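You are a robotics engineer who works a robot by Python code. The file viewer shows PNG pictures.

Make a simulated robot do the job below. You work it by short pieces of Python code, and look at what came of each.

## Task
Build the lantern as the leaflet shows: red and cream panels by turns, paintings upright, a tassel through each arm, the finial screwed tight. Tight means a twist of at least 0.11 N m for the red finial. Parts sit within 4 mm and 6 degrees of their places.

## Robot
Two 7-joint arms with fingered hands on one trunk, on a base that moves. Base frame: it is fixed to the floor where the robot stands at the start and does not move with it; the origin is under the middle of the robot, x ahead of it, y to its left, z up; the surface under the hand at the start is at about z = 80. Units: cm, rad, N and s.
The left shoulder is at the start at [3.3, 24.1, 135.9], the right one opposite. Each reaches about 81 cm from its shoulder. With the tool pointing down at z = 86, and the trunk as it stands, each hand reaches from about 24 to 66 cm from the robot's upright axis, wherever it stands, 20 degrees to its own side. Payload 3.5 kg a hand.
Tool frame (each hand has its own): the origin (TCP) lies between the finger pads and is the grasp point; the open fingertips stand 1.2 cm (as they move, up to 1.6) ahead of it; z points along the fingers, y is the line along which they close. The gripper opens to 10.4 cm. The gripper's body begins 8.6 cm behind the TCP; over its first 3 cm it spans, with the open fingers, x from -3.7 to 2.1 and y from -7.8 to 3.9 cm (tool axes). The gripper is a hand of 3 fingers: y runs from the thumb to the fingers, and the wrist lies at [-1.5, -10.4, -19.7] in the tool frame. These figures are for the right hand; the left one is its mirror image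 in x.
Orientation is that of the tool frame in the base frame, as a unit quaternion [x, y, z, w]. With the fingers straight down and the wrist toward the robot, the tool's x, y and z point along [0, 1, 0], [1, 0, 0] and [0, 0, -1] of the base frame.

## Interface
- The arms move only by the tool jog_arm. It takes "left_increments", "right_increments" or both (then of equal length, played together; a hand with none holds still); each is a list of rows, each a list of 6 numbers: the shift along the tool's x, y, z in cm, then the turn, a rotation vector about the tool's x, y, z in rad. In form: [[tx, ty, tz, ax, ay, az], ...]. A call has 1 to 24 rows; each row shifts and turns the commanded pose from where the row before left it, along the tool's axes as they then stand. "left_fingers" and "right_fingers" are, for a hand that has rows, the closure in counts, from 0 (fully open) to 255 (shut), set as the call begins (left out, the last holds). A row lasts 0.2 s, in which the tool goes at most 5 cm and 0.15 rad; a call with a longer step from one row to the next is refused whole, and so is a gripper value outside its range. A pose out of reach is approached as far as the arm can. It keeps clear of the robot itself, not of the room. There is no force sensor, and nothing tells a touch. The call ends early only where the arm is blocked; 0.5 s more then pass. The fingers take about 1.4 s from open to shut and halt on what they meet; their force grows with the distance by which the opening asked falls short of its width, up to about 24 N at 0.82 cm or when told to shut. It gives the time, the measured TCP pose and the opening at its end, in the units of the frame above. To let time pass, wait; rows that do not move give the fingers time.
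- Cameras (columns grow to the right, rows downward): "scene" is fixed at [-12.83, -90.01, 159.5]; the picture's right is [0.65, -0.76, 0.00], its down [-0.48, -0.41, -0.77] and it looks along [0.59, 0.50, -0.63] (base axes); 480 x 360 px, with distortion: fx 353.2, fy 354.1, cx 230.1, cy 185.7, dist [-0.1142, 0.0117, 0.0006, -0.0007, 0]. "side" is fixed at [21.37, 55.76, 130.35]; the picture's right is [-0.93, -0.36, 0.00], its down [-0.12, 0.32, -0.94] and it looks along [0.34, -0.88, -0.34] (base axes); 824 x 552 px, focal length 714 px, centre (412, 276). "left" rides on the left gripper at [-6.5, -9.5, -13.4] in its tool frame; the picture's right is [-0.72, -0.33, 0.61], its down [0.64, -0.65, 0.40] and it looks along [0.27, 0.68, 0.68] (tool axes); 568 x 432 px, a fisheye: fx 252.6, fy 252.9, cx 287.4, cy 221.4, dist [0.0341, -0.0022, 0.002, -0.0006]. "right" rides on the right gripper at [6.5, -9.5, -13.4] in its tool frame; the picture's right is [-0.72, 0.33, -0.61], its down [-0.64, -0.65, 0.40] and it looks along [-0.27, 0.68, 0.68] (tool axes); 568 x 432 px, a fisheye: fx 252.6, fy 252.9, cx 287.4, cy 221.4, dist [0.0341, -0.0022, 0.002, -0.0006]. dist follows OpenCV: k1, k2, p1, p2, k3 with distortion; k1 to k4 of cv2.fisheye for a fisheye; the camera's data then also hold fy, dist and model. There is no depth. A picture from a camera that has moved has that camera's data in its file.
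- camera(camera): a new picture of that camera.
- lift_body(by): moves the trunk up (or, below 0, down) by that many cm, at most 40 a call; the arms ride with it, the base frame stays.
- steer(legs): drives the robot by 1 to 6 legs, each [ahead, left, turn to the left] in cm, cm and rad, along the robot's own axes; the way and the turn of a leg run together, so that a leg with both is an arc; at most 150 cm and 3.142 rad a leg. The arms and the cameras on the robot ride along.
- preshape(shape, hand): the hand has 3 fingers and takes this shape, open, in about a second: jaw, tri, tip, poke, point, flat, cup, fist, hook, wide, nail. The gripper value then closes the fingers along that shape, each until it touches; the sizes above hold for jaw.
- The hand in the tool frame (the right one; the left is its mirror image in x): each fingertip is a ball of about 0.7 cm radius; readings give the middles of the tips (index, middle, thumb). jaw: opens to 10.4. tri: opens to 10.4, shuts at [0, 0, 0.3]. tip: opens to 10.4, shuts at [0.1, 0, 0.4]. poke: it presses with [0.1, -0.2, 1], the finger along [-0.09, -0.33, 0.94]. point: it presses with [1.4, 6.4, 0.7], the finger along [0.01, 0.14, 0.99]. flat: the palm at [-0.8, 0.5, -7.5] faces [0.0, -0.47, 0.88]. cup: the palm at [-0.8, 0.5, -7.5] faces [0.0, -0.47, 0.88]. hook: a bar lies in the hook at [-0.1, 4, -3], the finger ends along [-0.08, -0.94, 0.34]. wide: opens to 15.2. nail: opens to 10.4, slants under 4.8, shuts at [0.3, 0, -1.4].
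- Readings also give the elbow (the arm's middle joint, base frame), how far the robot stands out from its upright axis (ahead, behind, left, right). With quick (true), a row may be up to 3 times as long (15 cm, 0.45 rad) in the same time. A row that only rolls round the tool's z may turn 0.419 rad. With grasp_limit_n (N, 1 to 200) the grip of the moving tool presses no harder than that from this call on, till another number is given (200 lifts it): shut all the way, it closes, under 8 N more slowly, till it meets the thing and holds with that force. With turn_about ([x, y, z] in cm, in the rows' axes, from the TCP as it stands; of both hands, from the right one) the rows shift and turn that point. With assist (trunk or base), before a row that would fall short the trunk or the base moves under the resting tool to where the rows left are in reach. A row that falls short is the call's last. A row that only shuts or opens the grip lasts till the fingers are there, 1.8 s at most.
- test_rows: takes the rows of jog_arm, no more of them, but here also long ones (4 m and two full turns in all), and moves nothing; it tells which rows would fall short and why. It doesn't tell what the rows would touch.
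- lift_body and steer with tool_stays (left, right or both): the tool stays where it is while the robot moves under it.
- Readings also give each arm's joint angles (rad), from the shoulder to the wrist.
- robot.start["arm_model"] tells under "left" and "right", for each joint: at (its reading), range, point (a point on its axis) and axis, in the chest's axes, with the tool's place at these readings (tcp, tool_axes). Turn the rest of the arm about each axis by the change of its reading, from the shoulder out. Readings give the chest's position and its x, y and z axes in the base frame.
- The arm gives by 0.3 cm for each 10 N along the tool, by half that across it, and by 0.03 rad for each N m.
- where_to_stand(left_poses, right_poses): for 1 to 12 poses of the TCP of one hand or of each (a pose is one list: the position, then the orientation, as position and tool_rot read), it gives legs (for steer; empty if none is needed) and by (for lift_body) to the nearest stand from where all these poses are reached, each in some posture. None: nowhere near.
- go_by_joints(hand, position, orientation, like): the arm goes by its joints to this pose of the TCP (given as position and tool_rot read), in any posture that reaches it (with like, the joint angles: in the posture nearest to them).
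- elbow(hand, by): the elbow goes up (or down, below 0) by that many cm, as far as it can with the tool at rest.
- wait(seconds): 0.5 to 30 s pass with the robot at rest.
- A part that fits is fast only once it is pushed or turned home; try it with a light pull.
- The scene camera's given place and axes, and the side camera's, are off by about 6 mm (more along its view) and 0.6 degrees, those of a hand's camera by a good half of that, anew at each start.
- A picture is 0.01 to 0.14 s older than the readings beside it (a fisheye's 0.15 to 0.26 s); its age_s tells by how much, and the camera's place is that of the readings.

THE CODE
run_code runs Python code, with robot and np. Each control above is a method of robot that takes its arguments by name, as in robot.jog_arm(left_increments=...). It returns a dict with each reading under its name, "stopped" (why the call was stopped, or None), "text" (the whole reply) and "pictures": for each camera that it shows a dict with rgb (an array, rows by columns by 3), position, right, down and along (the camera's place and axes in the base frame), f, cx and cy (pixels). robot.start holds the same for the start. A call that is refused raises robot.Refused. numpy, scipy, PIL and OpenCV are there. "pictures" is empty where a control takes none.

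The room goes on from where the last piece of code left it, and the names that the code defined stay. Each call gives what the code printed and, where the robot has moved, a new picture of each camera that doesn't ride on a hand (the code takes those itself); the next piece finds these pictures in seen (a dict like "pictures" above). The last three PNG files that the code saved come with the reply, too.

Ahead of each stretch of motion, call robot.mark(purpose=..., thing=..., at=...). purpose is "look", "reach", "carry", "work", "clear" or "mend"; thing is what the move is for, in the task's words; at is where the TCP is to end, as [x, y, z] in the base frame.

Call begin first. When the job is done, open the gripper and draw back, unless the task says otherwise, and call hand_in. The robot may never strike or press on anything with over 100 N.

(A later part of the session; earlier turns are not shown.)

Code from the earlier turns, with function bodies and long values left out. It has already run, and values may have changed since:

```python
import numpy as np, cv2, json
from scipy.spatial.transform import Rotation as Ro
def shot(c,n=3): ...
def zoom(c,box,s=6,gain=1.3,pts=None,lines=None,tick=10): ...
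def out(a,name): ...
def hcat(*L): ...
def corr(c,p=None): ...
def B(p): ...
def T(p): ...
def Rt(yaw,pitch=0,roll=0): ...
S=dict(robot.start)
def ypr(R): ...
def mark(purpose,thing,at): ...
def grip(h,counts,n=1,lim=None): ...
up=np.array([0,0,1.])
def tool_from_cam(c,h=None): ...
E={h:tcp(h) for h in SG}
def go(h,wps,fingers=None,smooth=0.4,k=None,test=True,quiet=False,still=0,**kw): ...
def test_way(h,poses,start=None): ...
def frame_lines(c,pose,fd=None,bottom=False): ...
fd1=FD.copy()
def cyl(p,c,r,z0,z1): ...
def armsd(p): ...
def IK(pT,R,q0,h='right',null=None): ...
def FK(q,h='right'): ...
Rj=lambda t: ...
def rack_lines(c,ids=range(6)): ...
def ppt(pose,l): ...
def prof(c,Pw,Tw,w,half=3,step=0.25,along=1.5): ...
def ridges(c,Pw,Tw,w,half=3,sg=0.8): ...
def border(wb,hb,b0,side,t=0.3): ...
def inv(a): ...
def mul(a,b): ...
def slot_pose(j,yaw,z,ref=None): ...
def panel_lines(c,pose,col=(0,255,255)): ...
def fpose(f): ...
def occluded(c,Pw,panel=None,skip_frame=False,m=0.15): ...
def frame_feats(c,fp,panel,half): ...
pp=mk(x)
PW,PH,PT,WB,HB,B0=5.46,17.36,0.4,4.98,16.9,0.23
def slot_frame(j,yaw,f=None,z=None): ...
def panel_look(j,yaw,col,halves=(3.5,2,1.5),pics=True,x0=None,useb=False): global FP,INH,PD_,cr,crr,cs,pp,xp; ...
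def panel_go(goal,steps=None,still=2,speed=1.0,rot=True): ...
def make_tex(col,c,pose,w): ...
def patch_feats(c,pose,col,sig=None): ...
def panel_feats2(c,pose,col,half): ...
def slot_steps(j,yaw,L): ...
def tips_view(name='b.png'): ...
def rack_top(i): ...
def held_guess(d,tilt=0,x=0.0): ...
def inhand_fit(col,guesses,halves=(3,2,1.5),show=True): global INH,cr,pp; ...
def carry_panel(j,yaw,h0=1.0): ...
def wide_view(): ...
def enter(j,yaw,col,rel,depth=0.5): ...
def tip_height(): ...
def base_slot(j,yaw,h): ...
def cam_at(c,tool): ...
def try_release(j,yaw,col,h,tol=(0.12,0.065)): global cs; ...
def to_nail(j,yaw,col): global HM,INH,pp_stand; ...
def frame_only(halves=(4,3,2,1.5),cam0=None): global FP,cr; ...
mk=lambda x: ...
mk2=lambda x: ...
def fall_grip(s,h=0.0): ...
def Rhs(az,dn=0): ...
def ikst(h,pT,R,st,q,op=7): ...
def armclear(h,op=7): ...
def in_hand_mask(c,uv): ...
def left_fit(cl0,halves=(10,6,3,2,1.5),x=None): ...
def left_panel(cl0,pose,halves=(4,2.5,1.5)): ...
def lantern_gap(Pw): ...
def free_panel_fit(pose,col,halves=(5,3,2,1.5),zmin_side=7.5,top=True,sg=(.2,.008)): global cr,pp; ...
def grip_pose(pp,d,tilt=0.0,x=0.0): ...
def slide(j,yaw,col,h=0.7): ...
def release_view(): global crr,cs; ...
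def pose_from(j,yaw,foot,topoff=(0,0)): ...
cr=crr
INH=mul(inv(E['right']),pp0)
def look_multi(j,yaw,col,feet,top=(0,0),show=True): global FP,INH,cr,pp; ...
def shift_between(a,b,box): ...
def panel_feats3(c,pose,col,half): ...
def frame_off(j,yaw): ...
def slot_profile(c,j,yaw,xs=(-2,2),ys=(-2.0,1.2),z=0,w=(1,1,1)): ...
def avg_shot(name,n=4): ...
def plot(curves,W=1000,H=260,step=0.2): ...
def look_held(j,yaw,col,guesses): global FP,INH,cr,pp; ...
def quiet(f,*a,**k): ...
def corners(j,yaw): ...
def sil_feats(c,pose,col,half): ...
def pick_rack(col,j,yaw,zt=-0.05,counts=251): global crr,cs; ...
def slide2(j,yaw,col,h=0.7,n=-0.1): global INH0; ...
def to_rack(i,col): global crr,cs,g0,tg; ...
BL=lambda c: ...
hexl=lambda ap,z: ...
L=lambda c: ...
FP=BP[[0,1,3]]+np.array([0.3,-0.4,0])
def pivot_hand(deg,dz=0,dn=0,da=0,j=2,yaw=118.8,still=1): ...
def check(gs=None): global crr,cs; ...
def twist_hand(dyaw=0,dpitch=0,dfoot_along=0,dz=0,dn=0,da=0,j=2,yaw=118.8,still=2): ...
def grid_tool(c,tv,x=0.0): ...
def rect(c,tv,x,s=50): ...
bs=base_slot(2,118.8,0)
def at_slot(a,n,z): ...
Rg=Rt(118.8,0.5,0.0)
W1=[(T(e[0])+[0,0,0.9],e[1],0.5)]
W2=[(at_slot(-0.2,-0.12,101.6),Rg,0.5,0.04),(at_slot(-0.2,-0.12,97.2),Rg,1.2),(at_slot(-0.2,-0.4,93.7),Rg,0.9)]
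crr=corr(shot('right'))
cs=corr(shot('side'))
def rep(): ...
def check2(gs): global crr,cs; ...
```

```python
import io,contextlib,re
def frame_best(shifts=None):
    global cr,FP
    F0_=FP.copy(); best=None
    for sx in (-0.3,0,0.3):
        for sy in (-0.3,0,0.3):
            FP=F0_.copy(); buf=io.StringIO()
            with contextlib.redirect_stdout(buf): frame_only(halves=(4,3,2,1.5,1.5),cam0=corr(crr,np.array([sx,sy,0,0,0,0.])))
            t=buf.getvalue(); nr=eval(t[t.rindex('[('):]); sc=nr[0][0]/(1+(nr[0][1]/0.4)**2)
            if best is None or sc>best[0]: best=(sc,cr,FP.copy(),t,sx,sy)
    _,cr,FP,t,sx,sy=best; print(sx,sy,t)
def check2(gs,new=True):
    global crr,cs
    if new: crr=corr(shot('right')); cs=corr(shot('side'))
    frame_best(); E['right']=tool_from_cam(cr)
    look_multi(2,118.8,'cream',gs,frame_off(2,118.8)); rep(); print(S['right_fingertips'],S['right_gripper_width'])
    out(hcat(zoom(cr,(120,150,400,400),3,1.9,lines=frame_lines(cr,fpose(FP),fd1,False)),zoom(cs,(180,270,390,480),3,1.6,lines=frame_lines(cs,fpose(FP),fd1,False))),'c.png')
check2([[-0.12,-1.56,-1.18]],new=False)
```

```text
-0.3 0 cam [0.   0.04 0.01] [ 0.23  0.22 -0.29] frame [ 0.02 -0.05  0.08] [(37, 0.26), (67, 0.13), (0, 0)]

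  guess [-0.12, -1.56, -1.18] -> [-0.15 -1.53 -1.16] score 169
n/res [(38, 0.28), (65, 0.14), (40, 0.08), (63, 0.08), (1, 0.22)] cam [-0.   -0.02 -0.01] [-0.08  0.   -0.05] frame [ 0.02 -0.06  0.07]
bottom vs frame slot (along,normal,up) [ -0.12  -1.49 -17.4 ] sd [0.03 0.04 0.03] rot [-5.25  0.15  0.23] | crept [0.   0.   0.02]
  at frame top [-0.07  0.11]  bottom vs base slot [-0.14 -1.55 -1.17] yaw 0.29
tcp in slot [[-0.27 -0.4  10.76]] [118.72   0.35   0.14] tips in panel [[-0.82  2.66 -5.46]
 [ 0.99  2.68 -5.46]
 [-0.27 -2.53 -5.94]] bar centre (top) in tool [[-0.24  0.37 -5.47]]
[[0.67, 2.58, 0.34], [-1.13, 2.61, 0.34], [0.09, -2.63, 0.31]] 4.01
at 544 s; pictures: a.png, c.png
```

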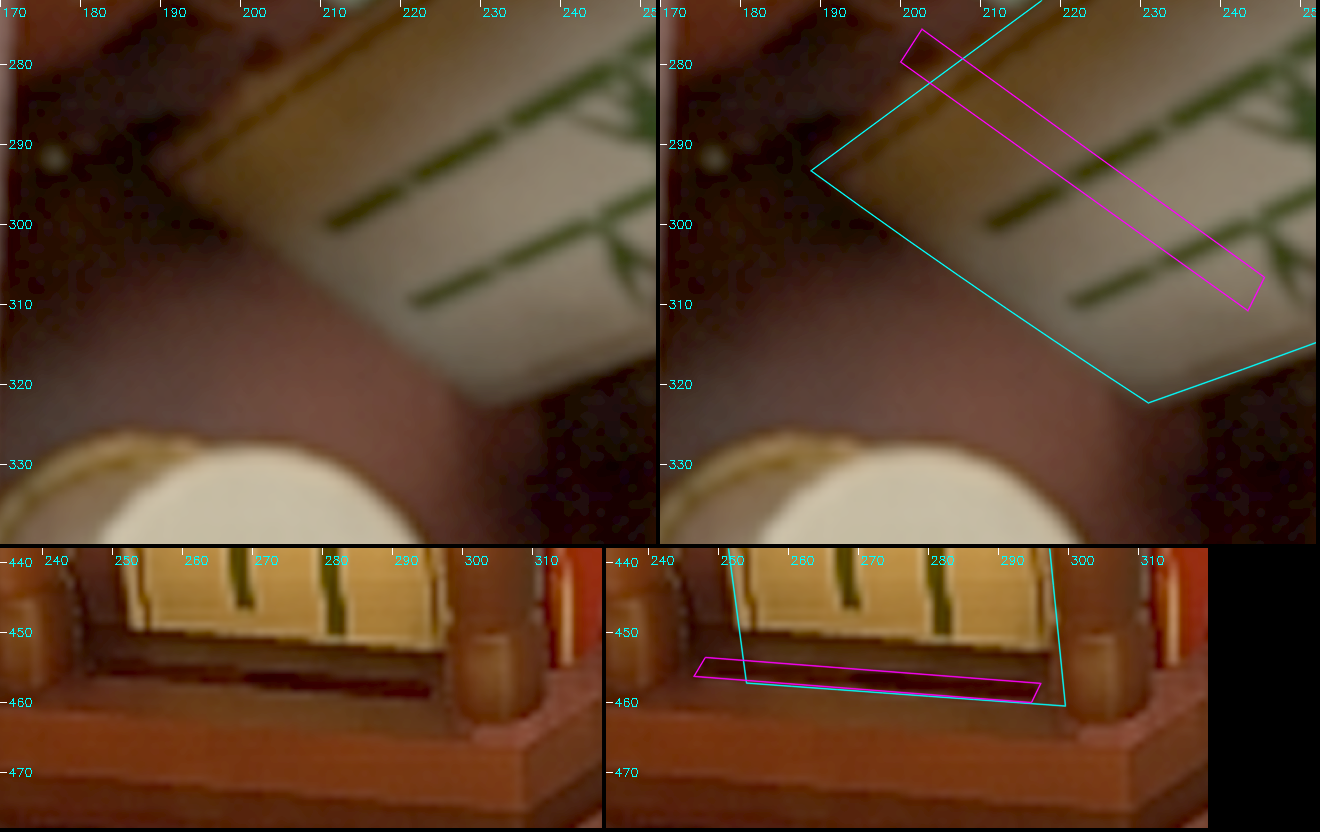

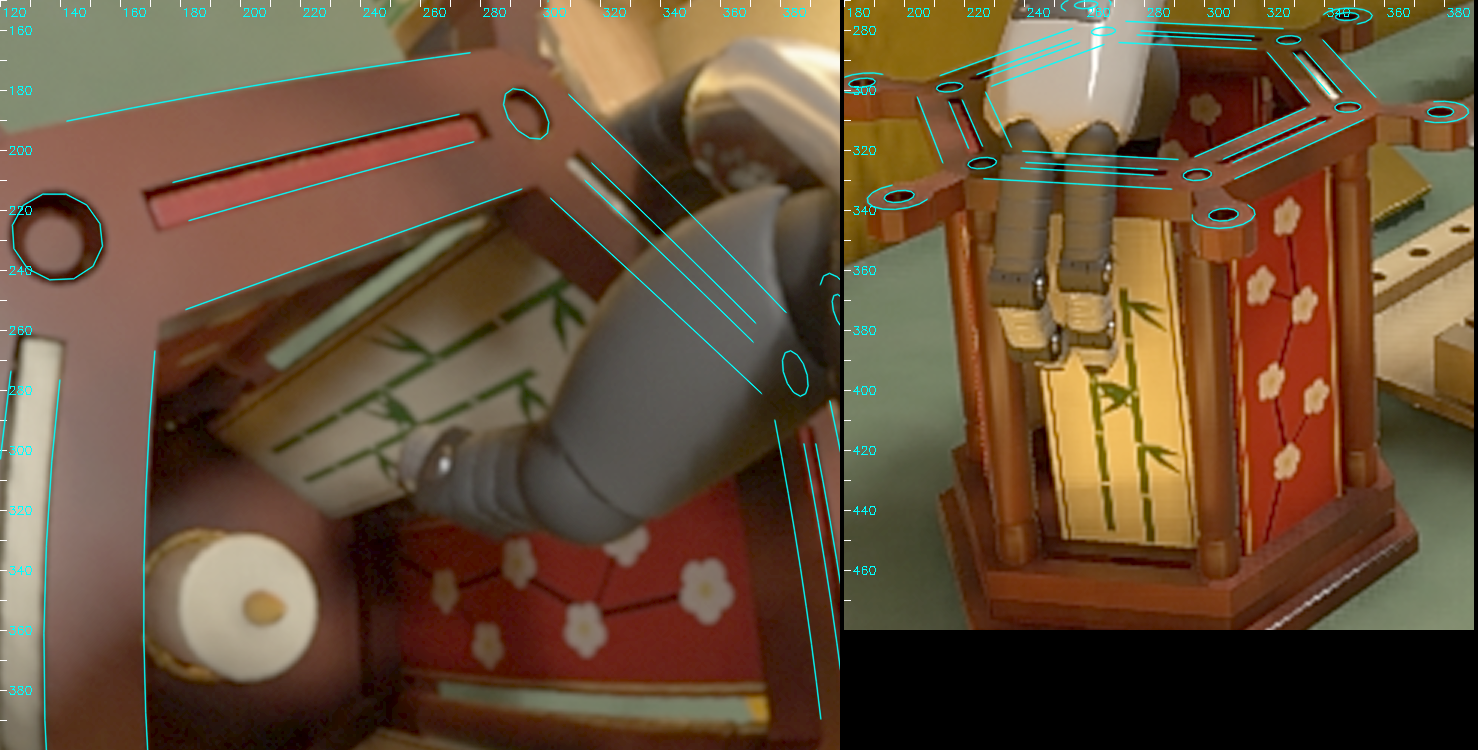

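```python
grip('right',250,n=3)
check2([[-0.12,-1.56,-1.18]])
```

```text
right t=547.2 width 0.49 [[0.62, 0.73, 0.27], [-1.07, 0.68, 0.37], [-0.03, -0.72, 0.24]]
-0.3 0.3 cam [-0.01 -0.22  0.06] [ 0.24  0.26 -0.1 ] frame [-0.03 -0.04 -1.08] [(38, 0.2), (67, 0.17), (1, 0.44)]

  guess [-0.12, -1.56, -1.18] -> [-0.35 -1.56 -1.13] score 158
n/res [(37, 0.22), (65, 0.14), (45, 0.09), (53, 0.12), (0, 0)] cam [-0.    0.02  0.  ] [0.07 0.03 0.07] frame [-0.03 -0.04 -1.14]
bottom vs frame slot (along,normal,up) [ -0.42  -1.52 -17.35] sd [0.04 0.05 0.03] rot [-5.2   1.11 -0.34] | crept [ 0.   -0.   -0.01]
  at frame top [-0.07  0.05]  bottom vs base slot [-0.36 -1.54 -1.12] yaw -1.48
tcp in slot [[-0.22 -0.46 10.7 ]] [118.79   0.66   0.25] tips in panel [[-0.75  0.74 -5.7 ]
 [ 0.94  0.74 -5.77]
 [-0.06 -0.69 -5.8 ]] bar centre (top) in tool [[-0.28  0.5  -5.53]]
[[0.62, 0.73, 0.27], [-1.07, 0.68, 0.37], [-0.03, -0.72, 0.24]] 0.49
at 547 s; pictures: scene, side, a.png, c.png
```

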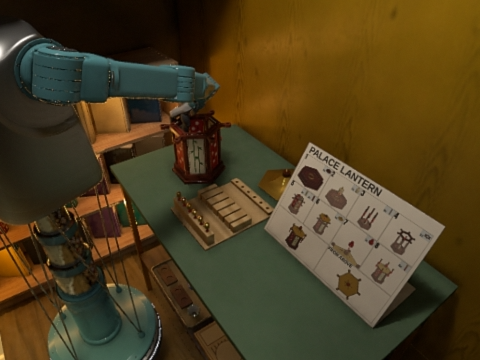

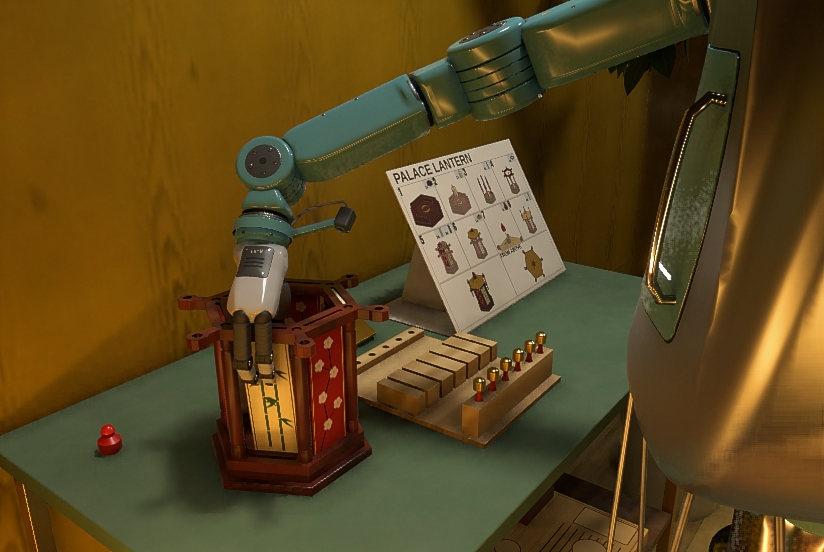

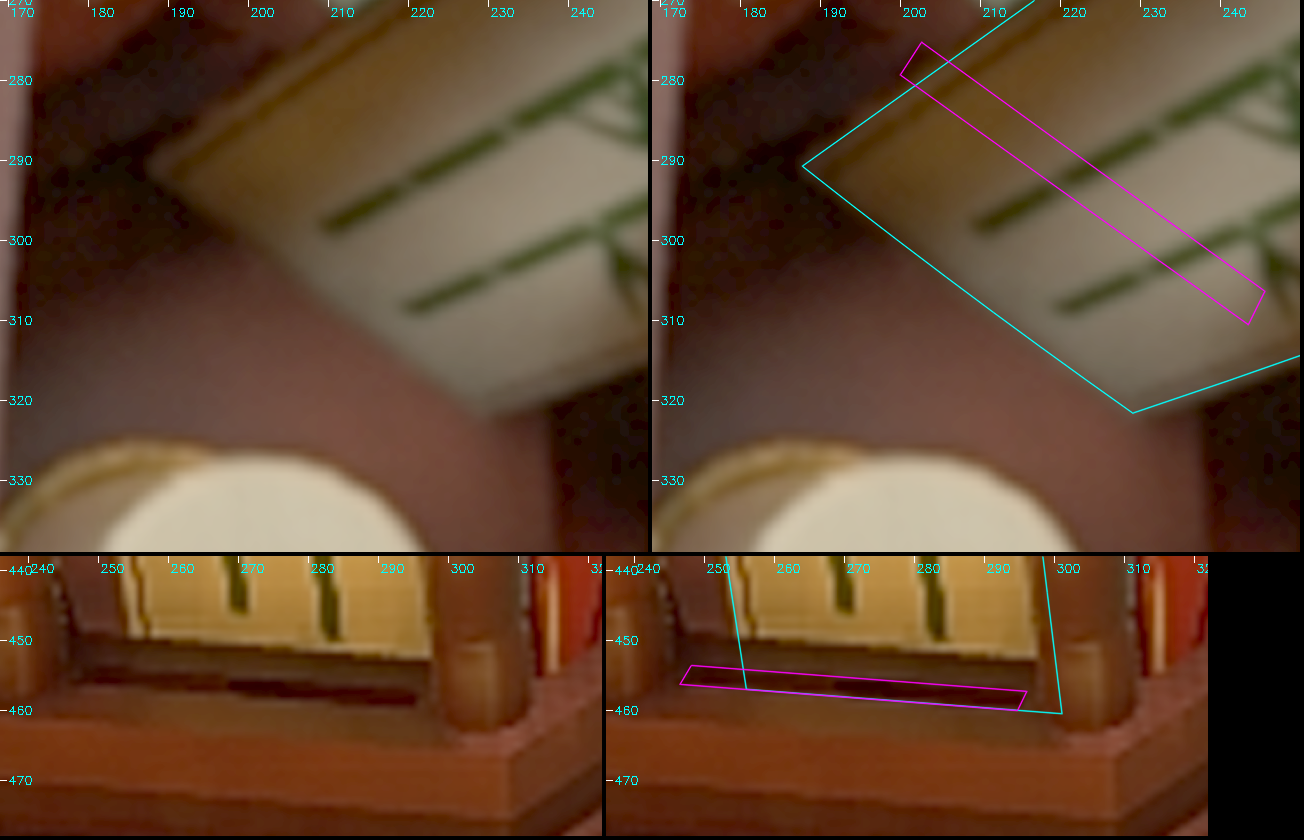

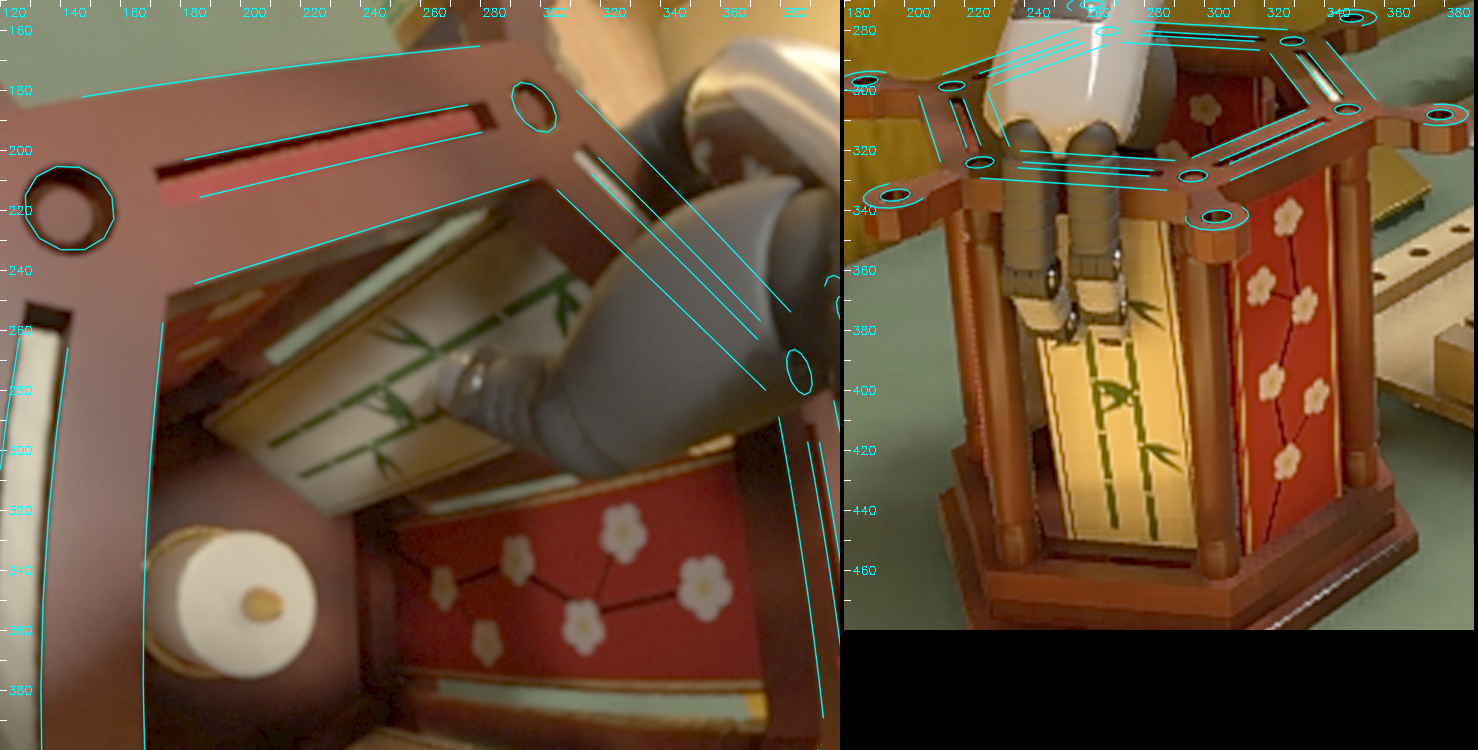

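```python
e=E['right']
go('right',[(T(e[0]+up*1.45+bs[1][:,1]*0.05+bs[1][:,0]*0.05),Ro.from_rotvec(up*np.radians(1.0)).as_matrix()@e[1],0.45)],smooth=0.2,still=1,k=0)
check2([[-0.3,-1.5,0.25],[-0.3,-1.56,-1.18],[-0.2,-0.8,0.25],[-0.1,0,0.25]])
```

```text
right t=548.5 aim [60.18 12.77 95.14] read-aim [0.11 0.06 0.1 ] [-0.51 -0.5  -0.54] w 0.44 q [ 1.28  0.2  -1.74  0.7   2.23 -1.04 -1.52] elb [ 48.31 -13.32 125.68]
-0.3 -0.3 cam [-0.12  0.23  0.13] [-0.26  0.7   0.16] frame [-0.   -0.09 -0.93] [(47, 0.27), (62, 0.12), (0, 0)]

  guess [-0.3, -1.5, 0.25] -> [-0.26 -1.56  0.1 ] score 169
  guess [-0.3, -1.56, -1.18] -> [-0.36 -1.58 -1.19] score 141
  guess [-0.2, -0.8, 0.25] -> [-0.41 -1.22 -0.09] score 167
  guess [-0.1, 0, 0.25] -> [-0.42 -0.57  0.59] score 140
n/res [(45, 0.31), (61, 0.12), (45, 0.08), (58, 0.08), (0, 0)] cam [ 0.03 -0.01 -0.  ] [-0.03 -0.08  0.01] frame [-0.01 -0.11 -0.98]
bottom vs frame slot (along,normal,up) [ -0.29  -1.48 -16.14] sd [0.03 0.04 0.03] rot [-5.4   0.76 -0.28] | crept [-0.01  0.01  0.01]
  at frame top [-0.07  0.04]  bottom vs base slot [-0.26 -1.57  0.1 ] yaw -1.25
tcp in slot [[-0.14 -0.36 11.92]] [118.82  -0.31  -0.13] tips in panel [[-0.64  0.95 -5.7 ]
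 [ 1.    0.82 -5.76]
 [-0.06 -0.68 -5.76]] bar centre (top) in tool [[-0.2   0.25 -4.31]]
[[0.56, 0.85, 0.29], [-1.07, 0.68, 0.37], [0.02, -0.79, 0.22]] 0.44
at 549 s; pictures: scene, side, a.png, c.png
```

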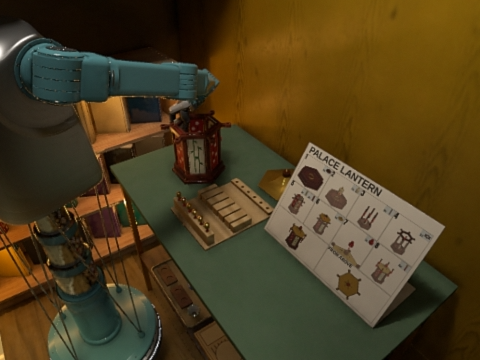

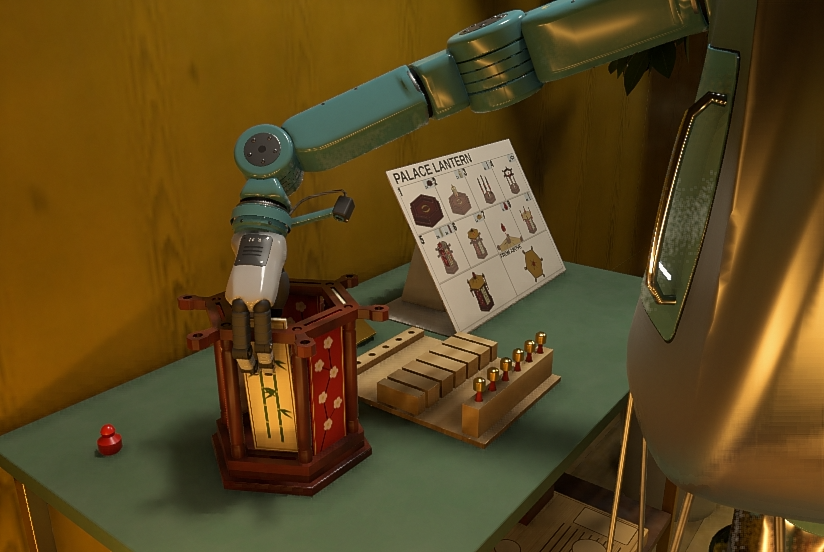

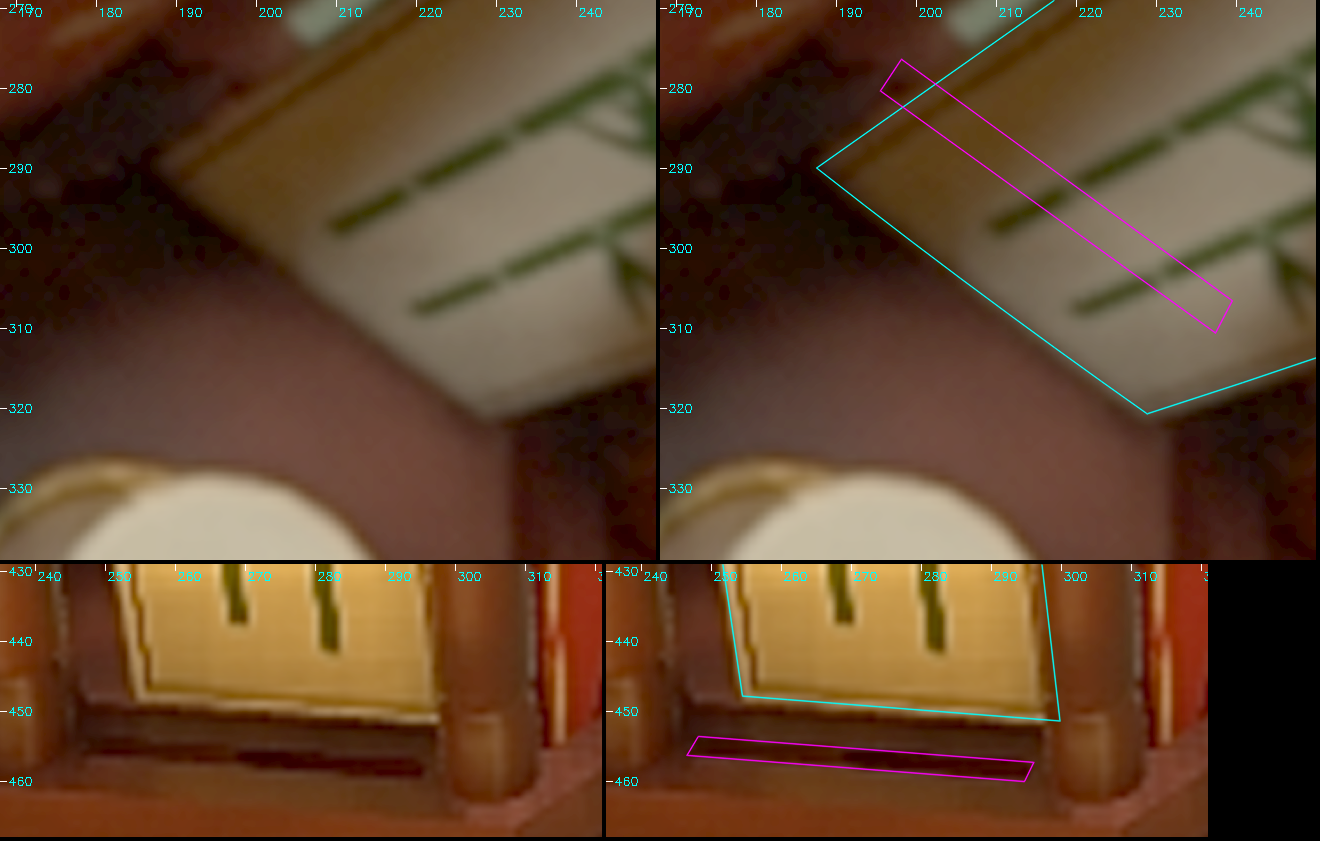

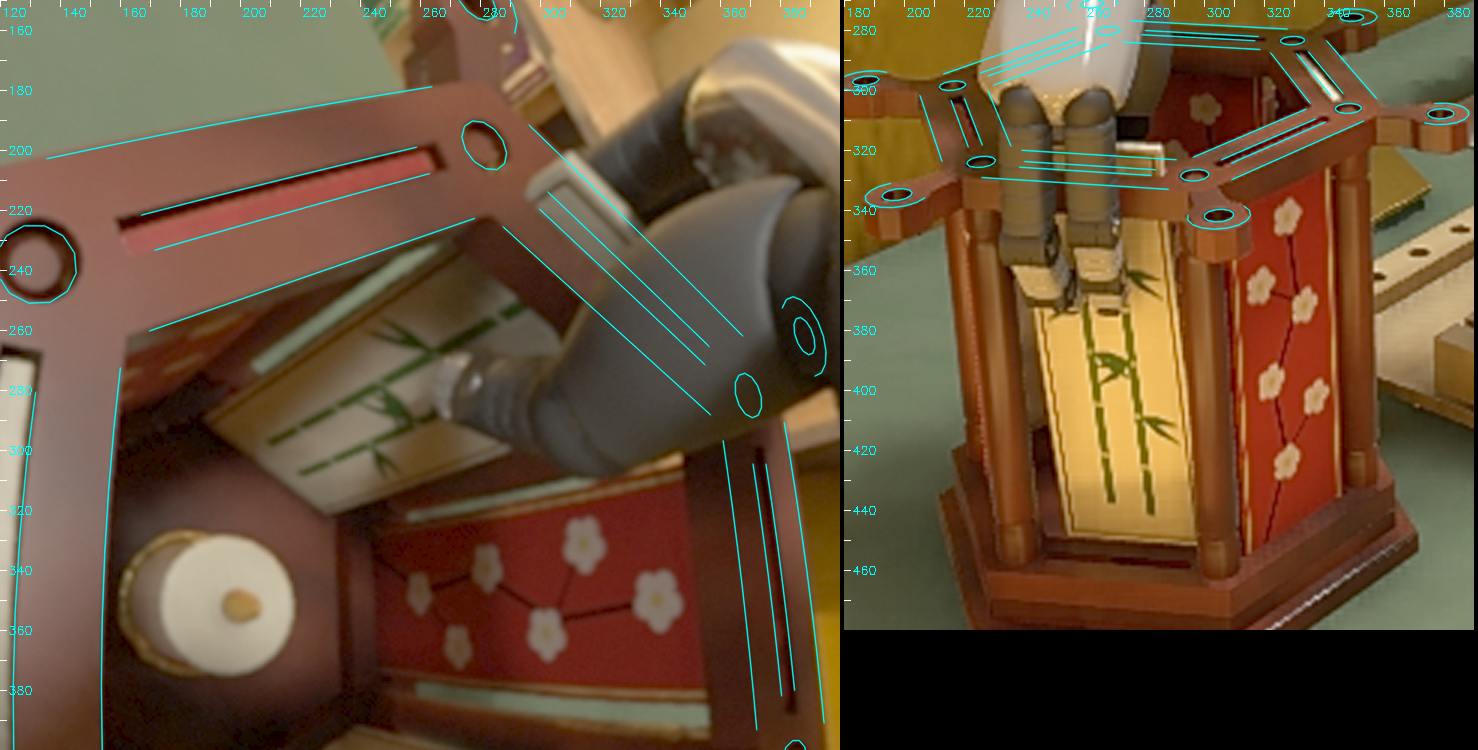

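```python
tv=tool_from_cam(cr); E['right']=tv
g=mul(pose_from(2,118.8,[0,-0.03,0.28],[0.0,-0.04]),inv(INH)); print(T(g[0]),ypr(g[1]))
go('right',[(T(tv[0]+up*0.18),tv[1],0.3),(T(g[0]),g[1],0.3,0.028)],smooth=0.2,still=1,k=0)
check2([[0,0,0.25],[-0.1,-0.5,0.25],[-0.2,-1.0,0.25],[0,0.4,0.25]])
```

```text
[60.05 13.23 95.15] [120.11   5.11  -1.  ]
right t=550.0 aim [60.05 13.23 95.15] read-aim [0.02 0.01 0.36] [0.17 0.39 0.38] w 0.42 q [ 1.24  0.2  -1.66  0.65  2.29 -1.09 -1.64] elb [ 47.56 -13.67 124.88]
0 0 cam [-0.16 -0.08  0.07] [-0.14  0.25 -0.08] frame [ 0.02 -0.06 -0.29] [(39, 0.26), (60, 0.15), (12, 0.26)]

  guess [0, 0, 0.25] -> [-0.04  0.21  0.46] score 160
  guess [-0.1, -0.5, 0.25] -> [-0.03  0.2   0.46] score 158
  guess [-0.2, -1.0, 0.25] -> [-0.28 -0.79  0.15] score 109
  guess [0, 0.4, 0.25] -> [-0.04  0.21  0.46] score 155
n/res [(38, 0.4), (59, 0.12), (38, 0.12), (64, 0.1), (5, 0.07)] cam [-0.02 -0.01  0.02] [-0.03  0.04 -0.04] frame [-0.   -0.05 -0.3 ]
bottom vs frame slot (along,normal,up) [ -0.05   0.25 -15.78] sd [0.03 0.04 0.02] rot [ 0.85 -0.13 -1.85] | crept [ 0.01 -0.01 -0.02]
  at frame top [-0.09  0.02]  bottom vs base slot [-0.04  0.21  0.46] yaw -2.15
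tcp in slot [[-0.12  0.14 12.3 ]] [120.44   5.54  -0.93] tips in panel [[-0.67  0.94 -5.75]
 [ 0.97  0.88 -5.82]
 [-0.03 -0.66 -5.8 ]] bar centre (top) in tool [[-0.19  0.19 -3.94]]
[[0.56, 0.85, 0.29], [-1.07, 0.68, 0.37], [0.02, -0.79, 0.22]] 0.42
at 550 s; pictures: scene, side, a.png, c.png
```

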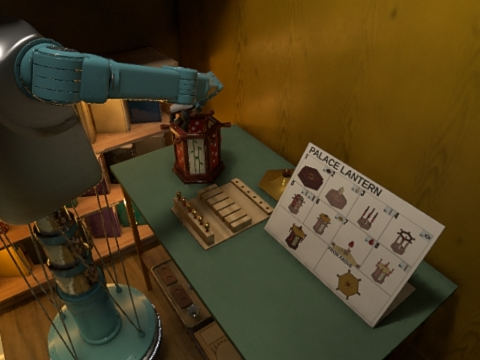

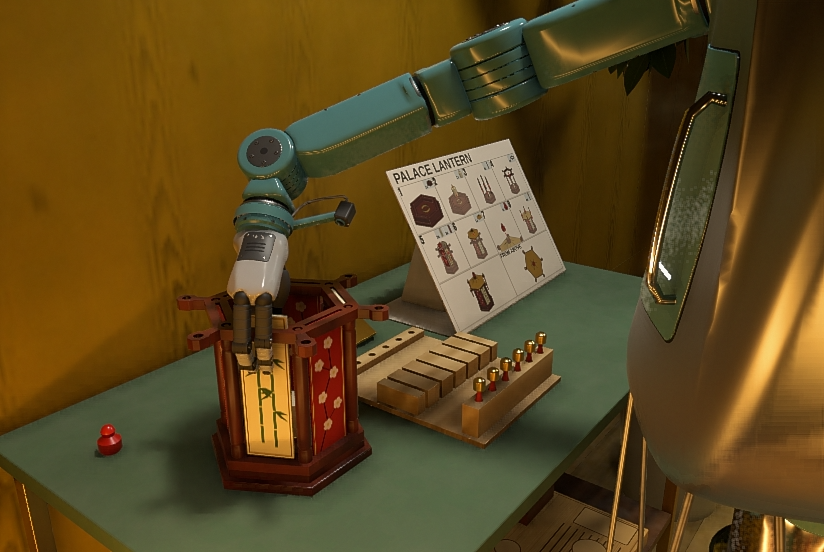

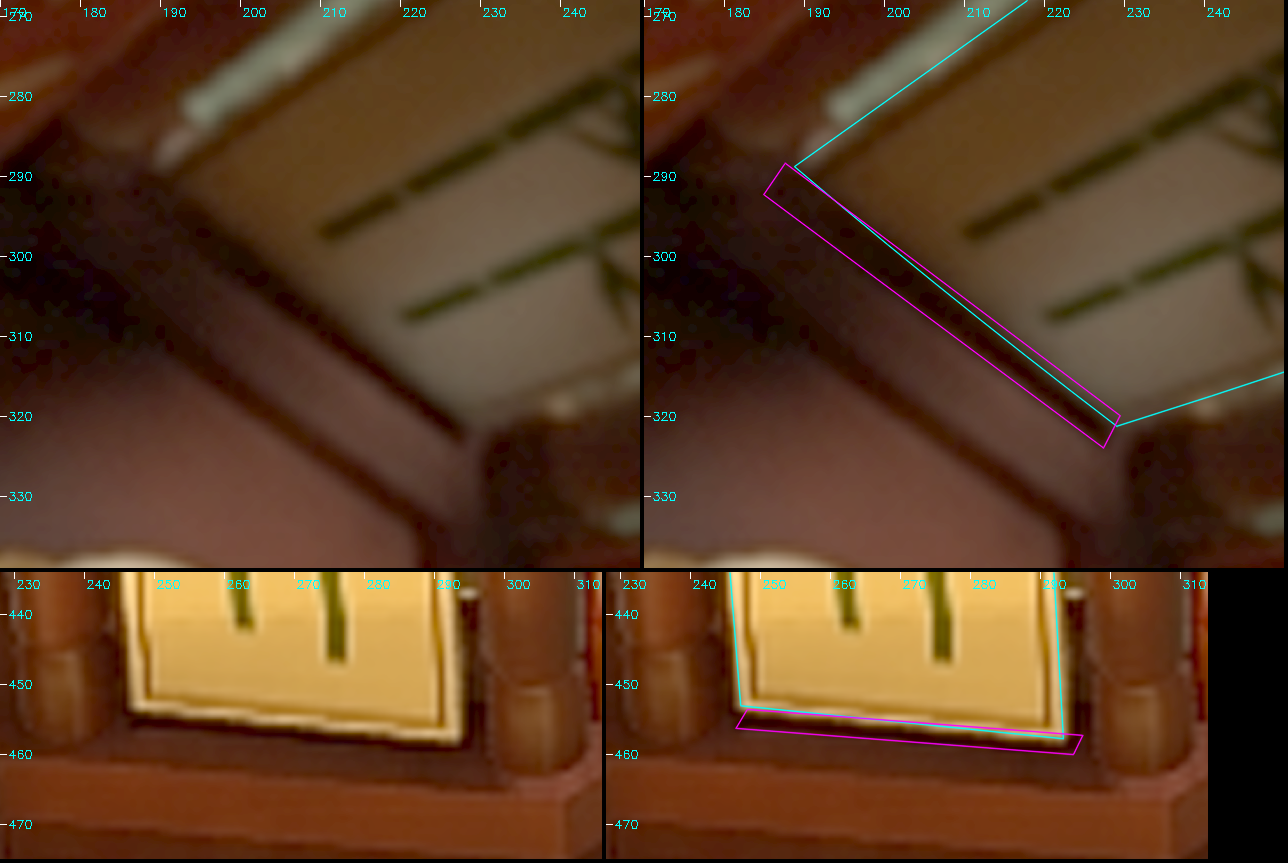

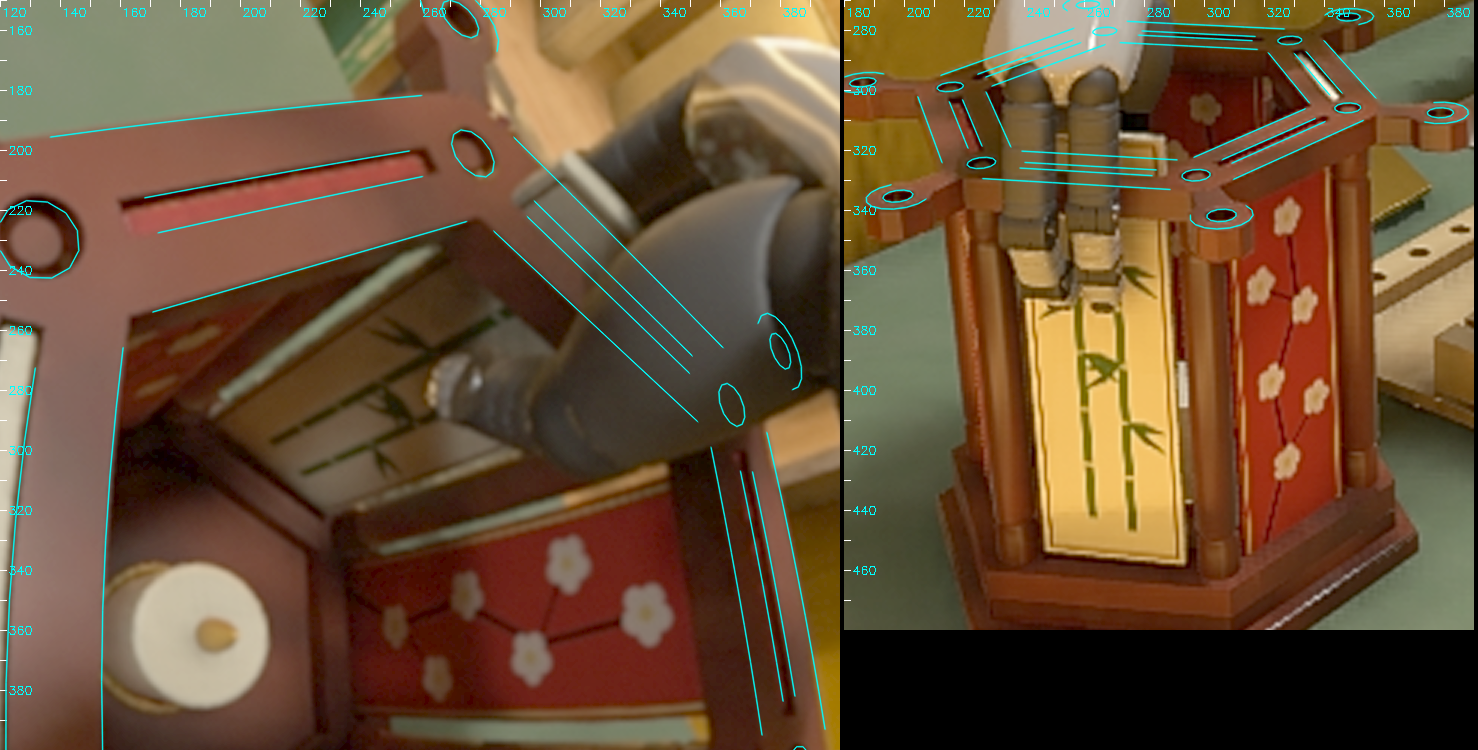

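```python
tv=tool_from_cam(cr); E['right']=tv
goal=pose_from(2,118.8,[0,0.0,0.15],[0.0,-0.02]); goal=(goal[0],Ro.from_rotvec(up*np.radians(0.9)).as_matrix()@goal[1])
g=mul(goal,inv(INH)); print(T(g[0]),ypr(g[1]))
go('right',[(T(g[0]),g[1],0.3,0.028)],smooth=0.2,still=1,k=0)
check2([[0,0,0.15],[-0.1,-0.4,0.15],[0,0.4,0.15],[0,0,-0.5]])
```

```text
[60.03 13.27 94.98] [123.48   4.76  -0.77]
right t=551.1 aim [60.03 13.27 94.98] read-aim [0.03 0.14 0.23] [0.02 0.23 0.37] w 0.42 q [ 1.23  0.13 -1.65  0.51  2.28 -1.17 -1.73] elb [ 47.14 -11.49 124.88]
0 -0.3 cam [-0.18  0.39  0.03] [0.2  0.25 0.04] frame [ 0.04 -0.05 -0.07] [(44, 0.21), (61, 0.13), (13, 0.25)]

  guess [0, 0, 0.15] -> [0.17 0.28 0.15] score 170
  guess [-0.1, -0.4, 0.15] -> [0.16 0.28 0.15] score 181
  guess [0, 0.4, 0.15] -> [0.16 0.29 0.15] score 173
  guess [0, 0, -0.5] -> [ 0.13  0.43 -0.15] score 150
n/res [(38, 0.26), (60, 0.13), (51, 0.13), (64, 0.09), (5, 0.1)] cam [-0.   -0.   -0.01] [0.01 0.03 0.01] frame [ 0.03 -0.05 -0.02]
bottom vs frame slot (along,normal,up) [  0.15   0.35 -16.07] sd [0.03 0.04 0.02] rot [ 1.29 -0.7  -1.23] | crept [-0.  0.  0.]
  at frame top [-0.05 -0.01]  bottom vs base slot [0.16 0.29 0.16] yaw -1.25
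tcp in slot [[-0.06  0.09 12.11]] [123.83   5.29  -0.74] tips in panel [[-0.72  0.87 -5.63]
 [ 0.92  0.88 -5.73]
 [-0.01 -0.7  -5.68]] bar centre (top) in tool [[-0.1   0.22 -4.12]]
[[0.56, 0.85, 0.29], [-1.07, 0.68, 0.37], [0.02, -0.79, 0.22]] 0.42
at 551 s; pictures: scene, side, a.png, c.png
```

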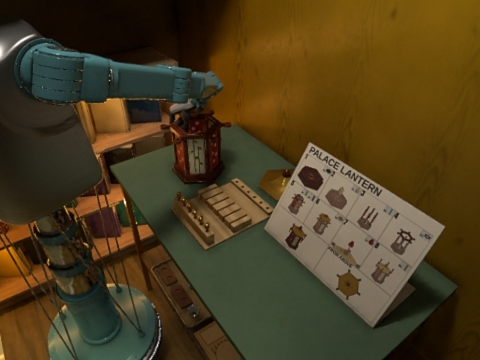

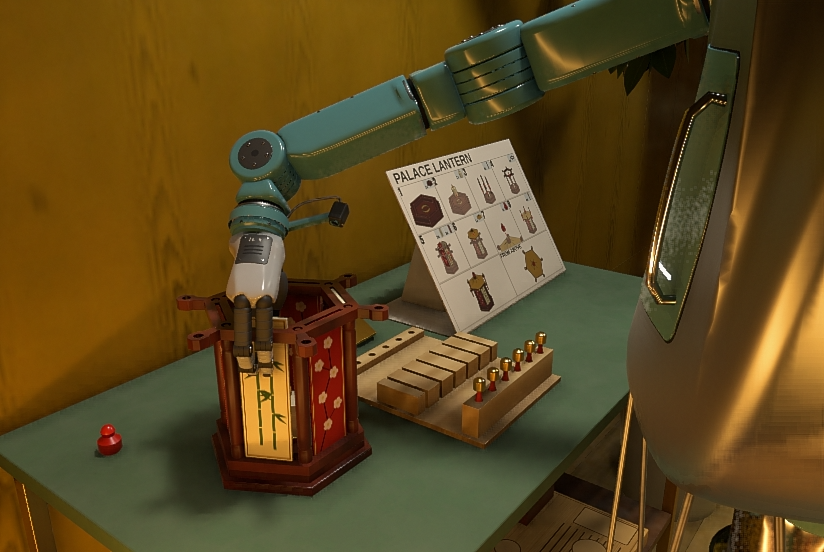

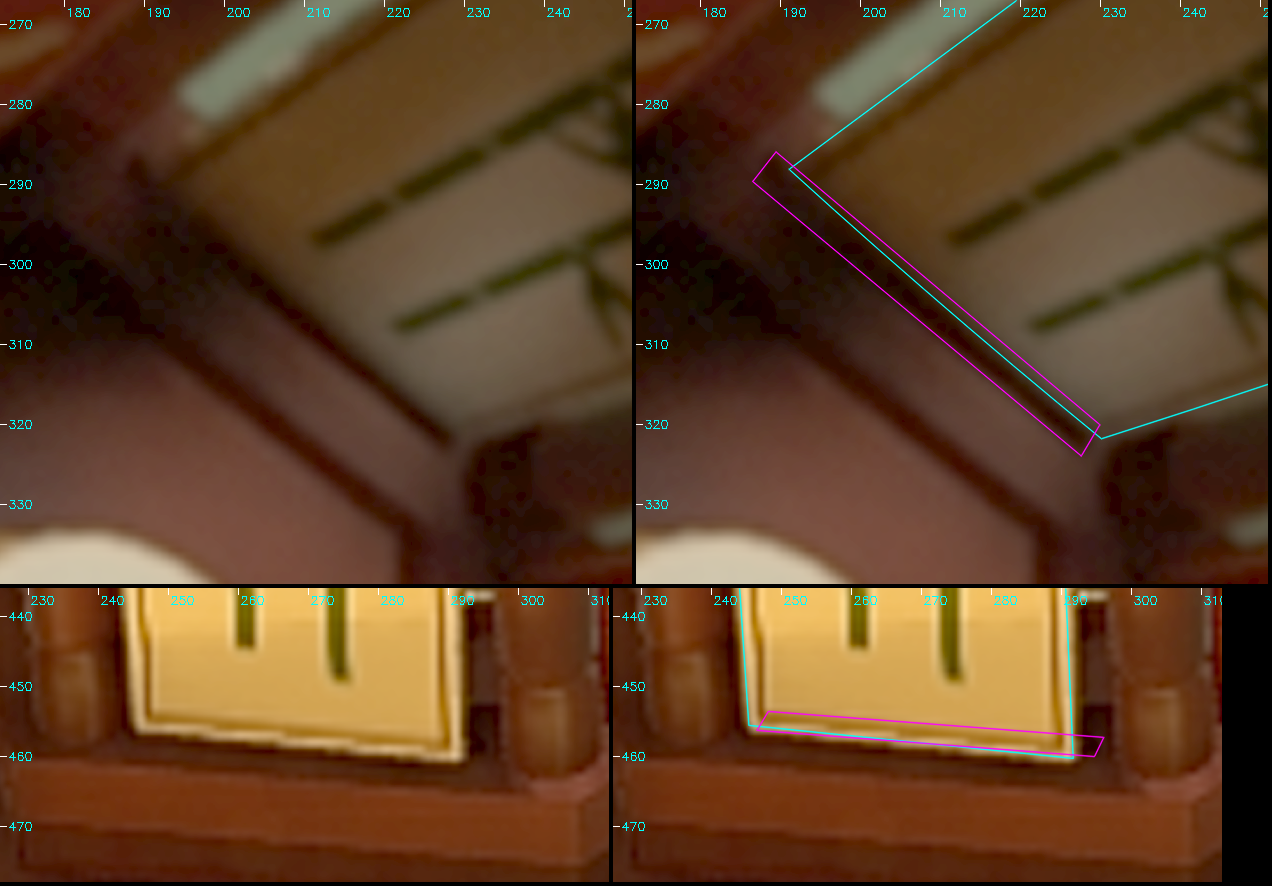

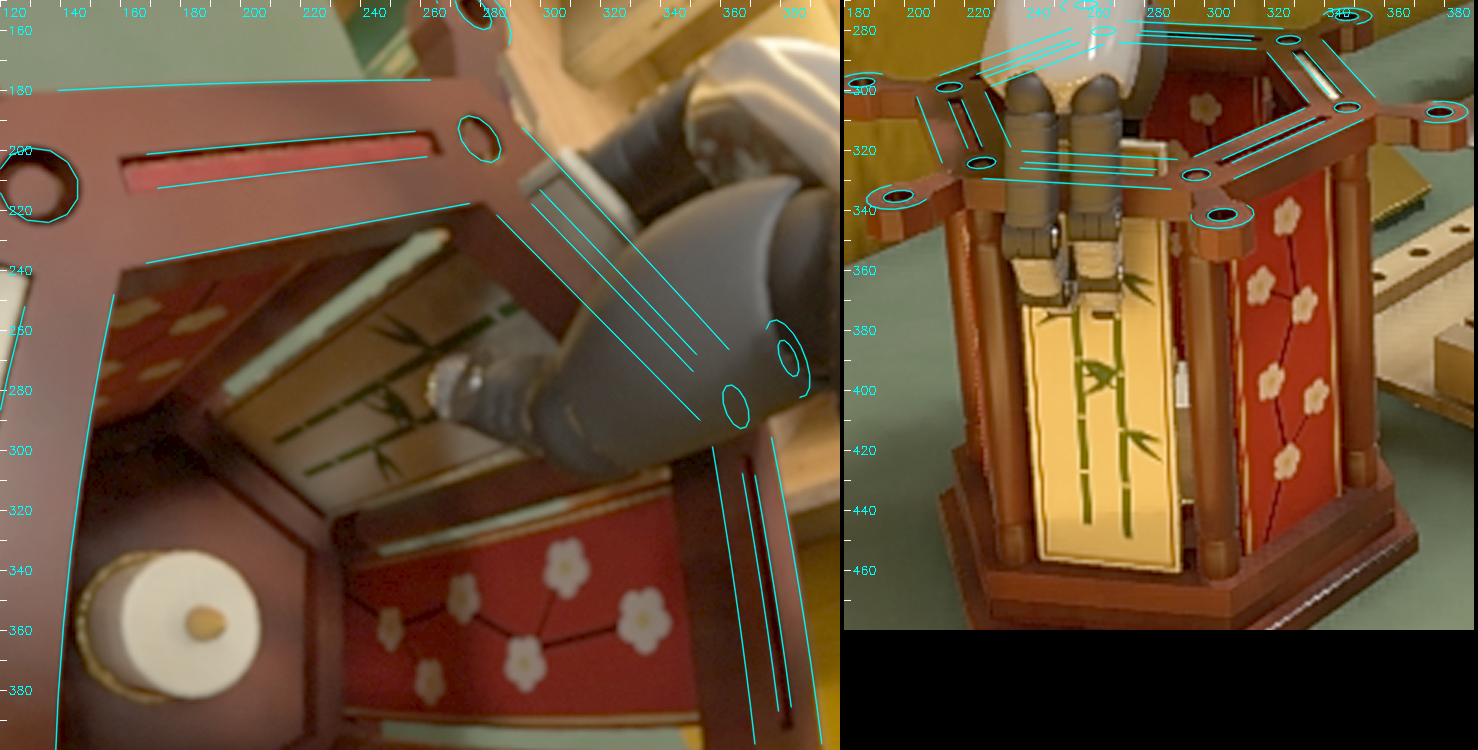

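```python
tv=tool_from_cam(cr); E['right']=tv
goal=pose_from(2,118.8,[-0.03,0.03,0.17],[-0.02,-0.04])
g=mul(goal,inv(INH)); print(T(g[0]),ypr(g[1]))
go('right',[(T(g[0]),g[1],0.3,0.02)],smooth=0.2,still=1,k=0)
check2([[0,0,0.1],[-0.1,-0.4,0.1],[0,0.4,0.1],[0,0,-0.5]])
```

```text
[60.02 13.22 95.11] [125.01   4.31   0.1 ]
right t=552.1 aim [60.02 13.22 95.11] read-aim [ 0.13  0.   -0.01] [-0.48 -0.01 -0.16] w 0.42 q [ 1.24  0.06 -1.65  0.38  2.28 -1.24 -1.77] elb [ 46.38  -9.67 124.55]
-0.3 0 cam [-0.02 -0.05  0.06] [ 0.37  0.66 -0.18] frame [ 0.04 -0.06 -0.07] [(49, 0.21), (60, 0.16), (5, 1.07)]

  guess [0, 0, 0.1] -> [-0.09 -0.03  0.16] score 168
  guess [-0.1, -0.4, 0.1] -> [-0.1  -0.02  0.16] score 174
  guess [0, 0.4, 0.1] -> [-0.13  0.05  0.2 ] score 180
  guess [0, 0, -0.5] -> [-0.22  0.29 -0.02] score 183
n/res [(40, 0.18), (60, 0.15), (53, 0.1), (64, 0.12), (2, 0.32)] cam [ 0.02  0.05 -0.01] [ 0.13 -0.01  0.15] frame [ 0.05 -0.07 -0.07]
bottom vs frame slot (along,normal,up) [ -0.25   0.4  -16.24] sd [0.03 0.05 0.03] rot [ 1.59  0.83 -1.22] | crept [-0.01  0.02 -0.01]
  at frame top [-0.02 -0.05]  bottom vs base slot [-0.23  0.32 -0.  ] yaw -1.28
tcp in slot [[-0.15  0.02 12.07]] [124.9    5.16   1.24] tips in panel [[-0.76  0.82 -5.52]
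 [ 0.88  0.87 -5.62]
 [-0.01 -0.74 -5.55]] bar centre (top) in tool [[-0.07  0.26 -4.16]]
[[0.56, 0.85, 0.29], [-1.07, 0.68, 0.37], [0.02, -0.79, 0.22]] 0.42
at 552 s; pictures: scene, side, a.png, c.png
```

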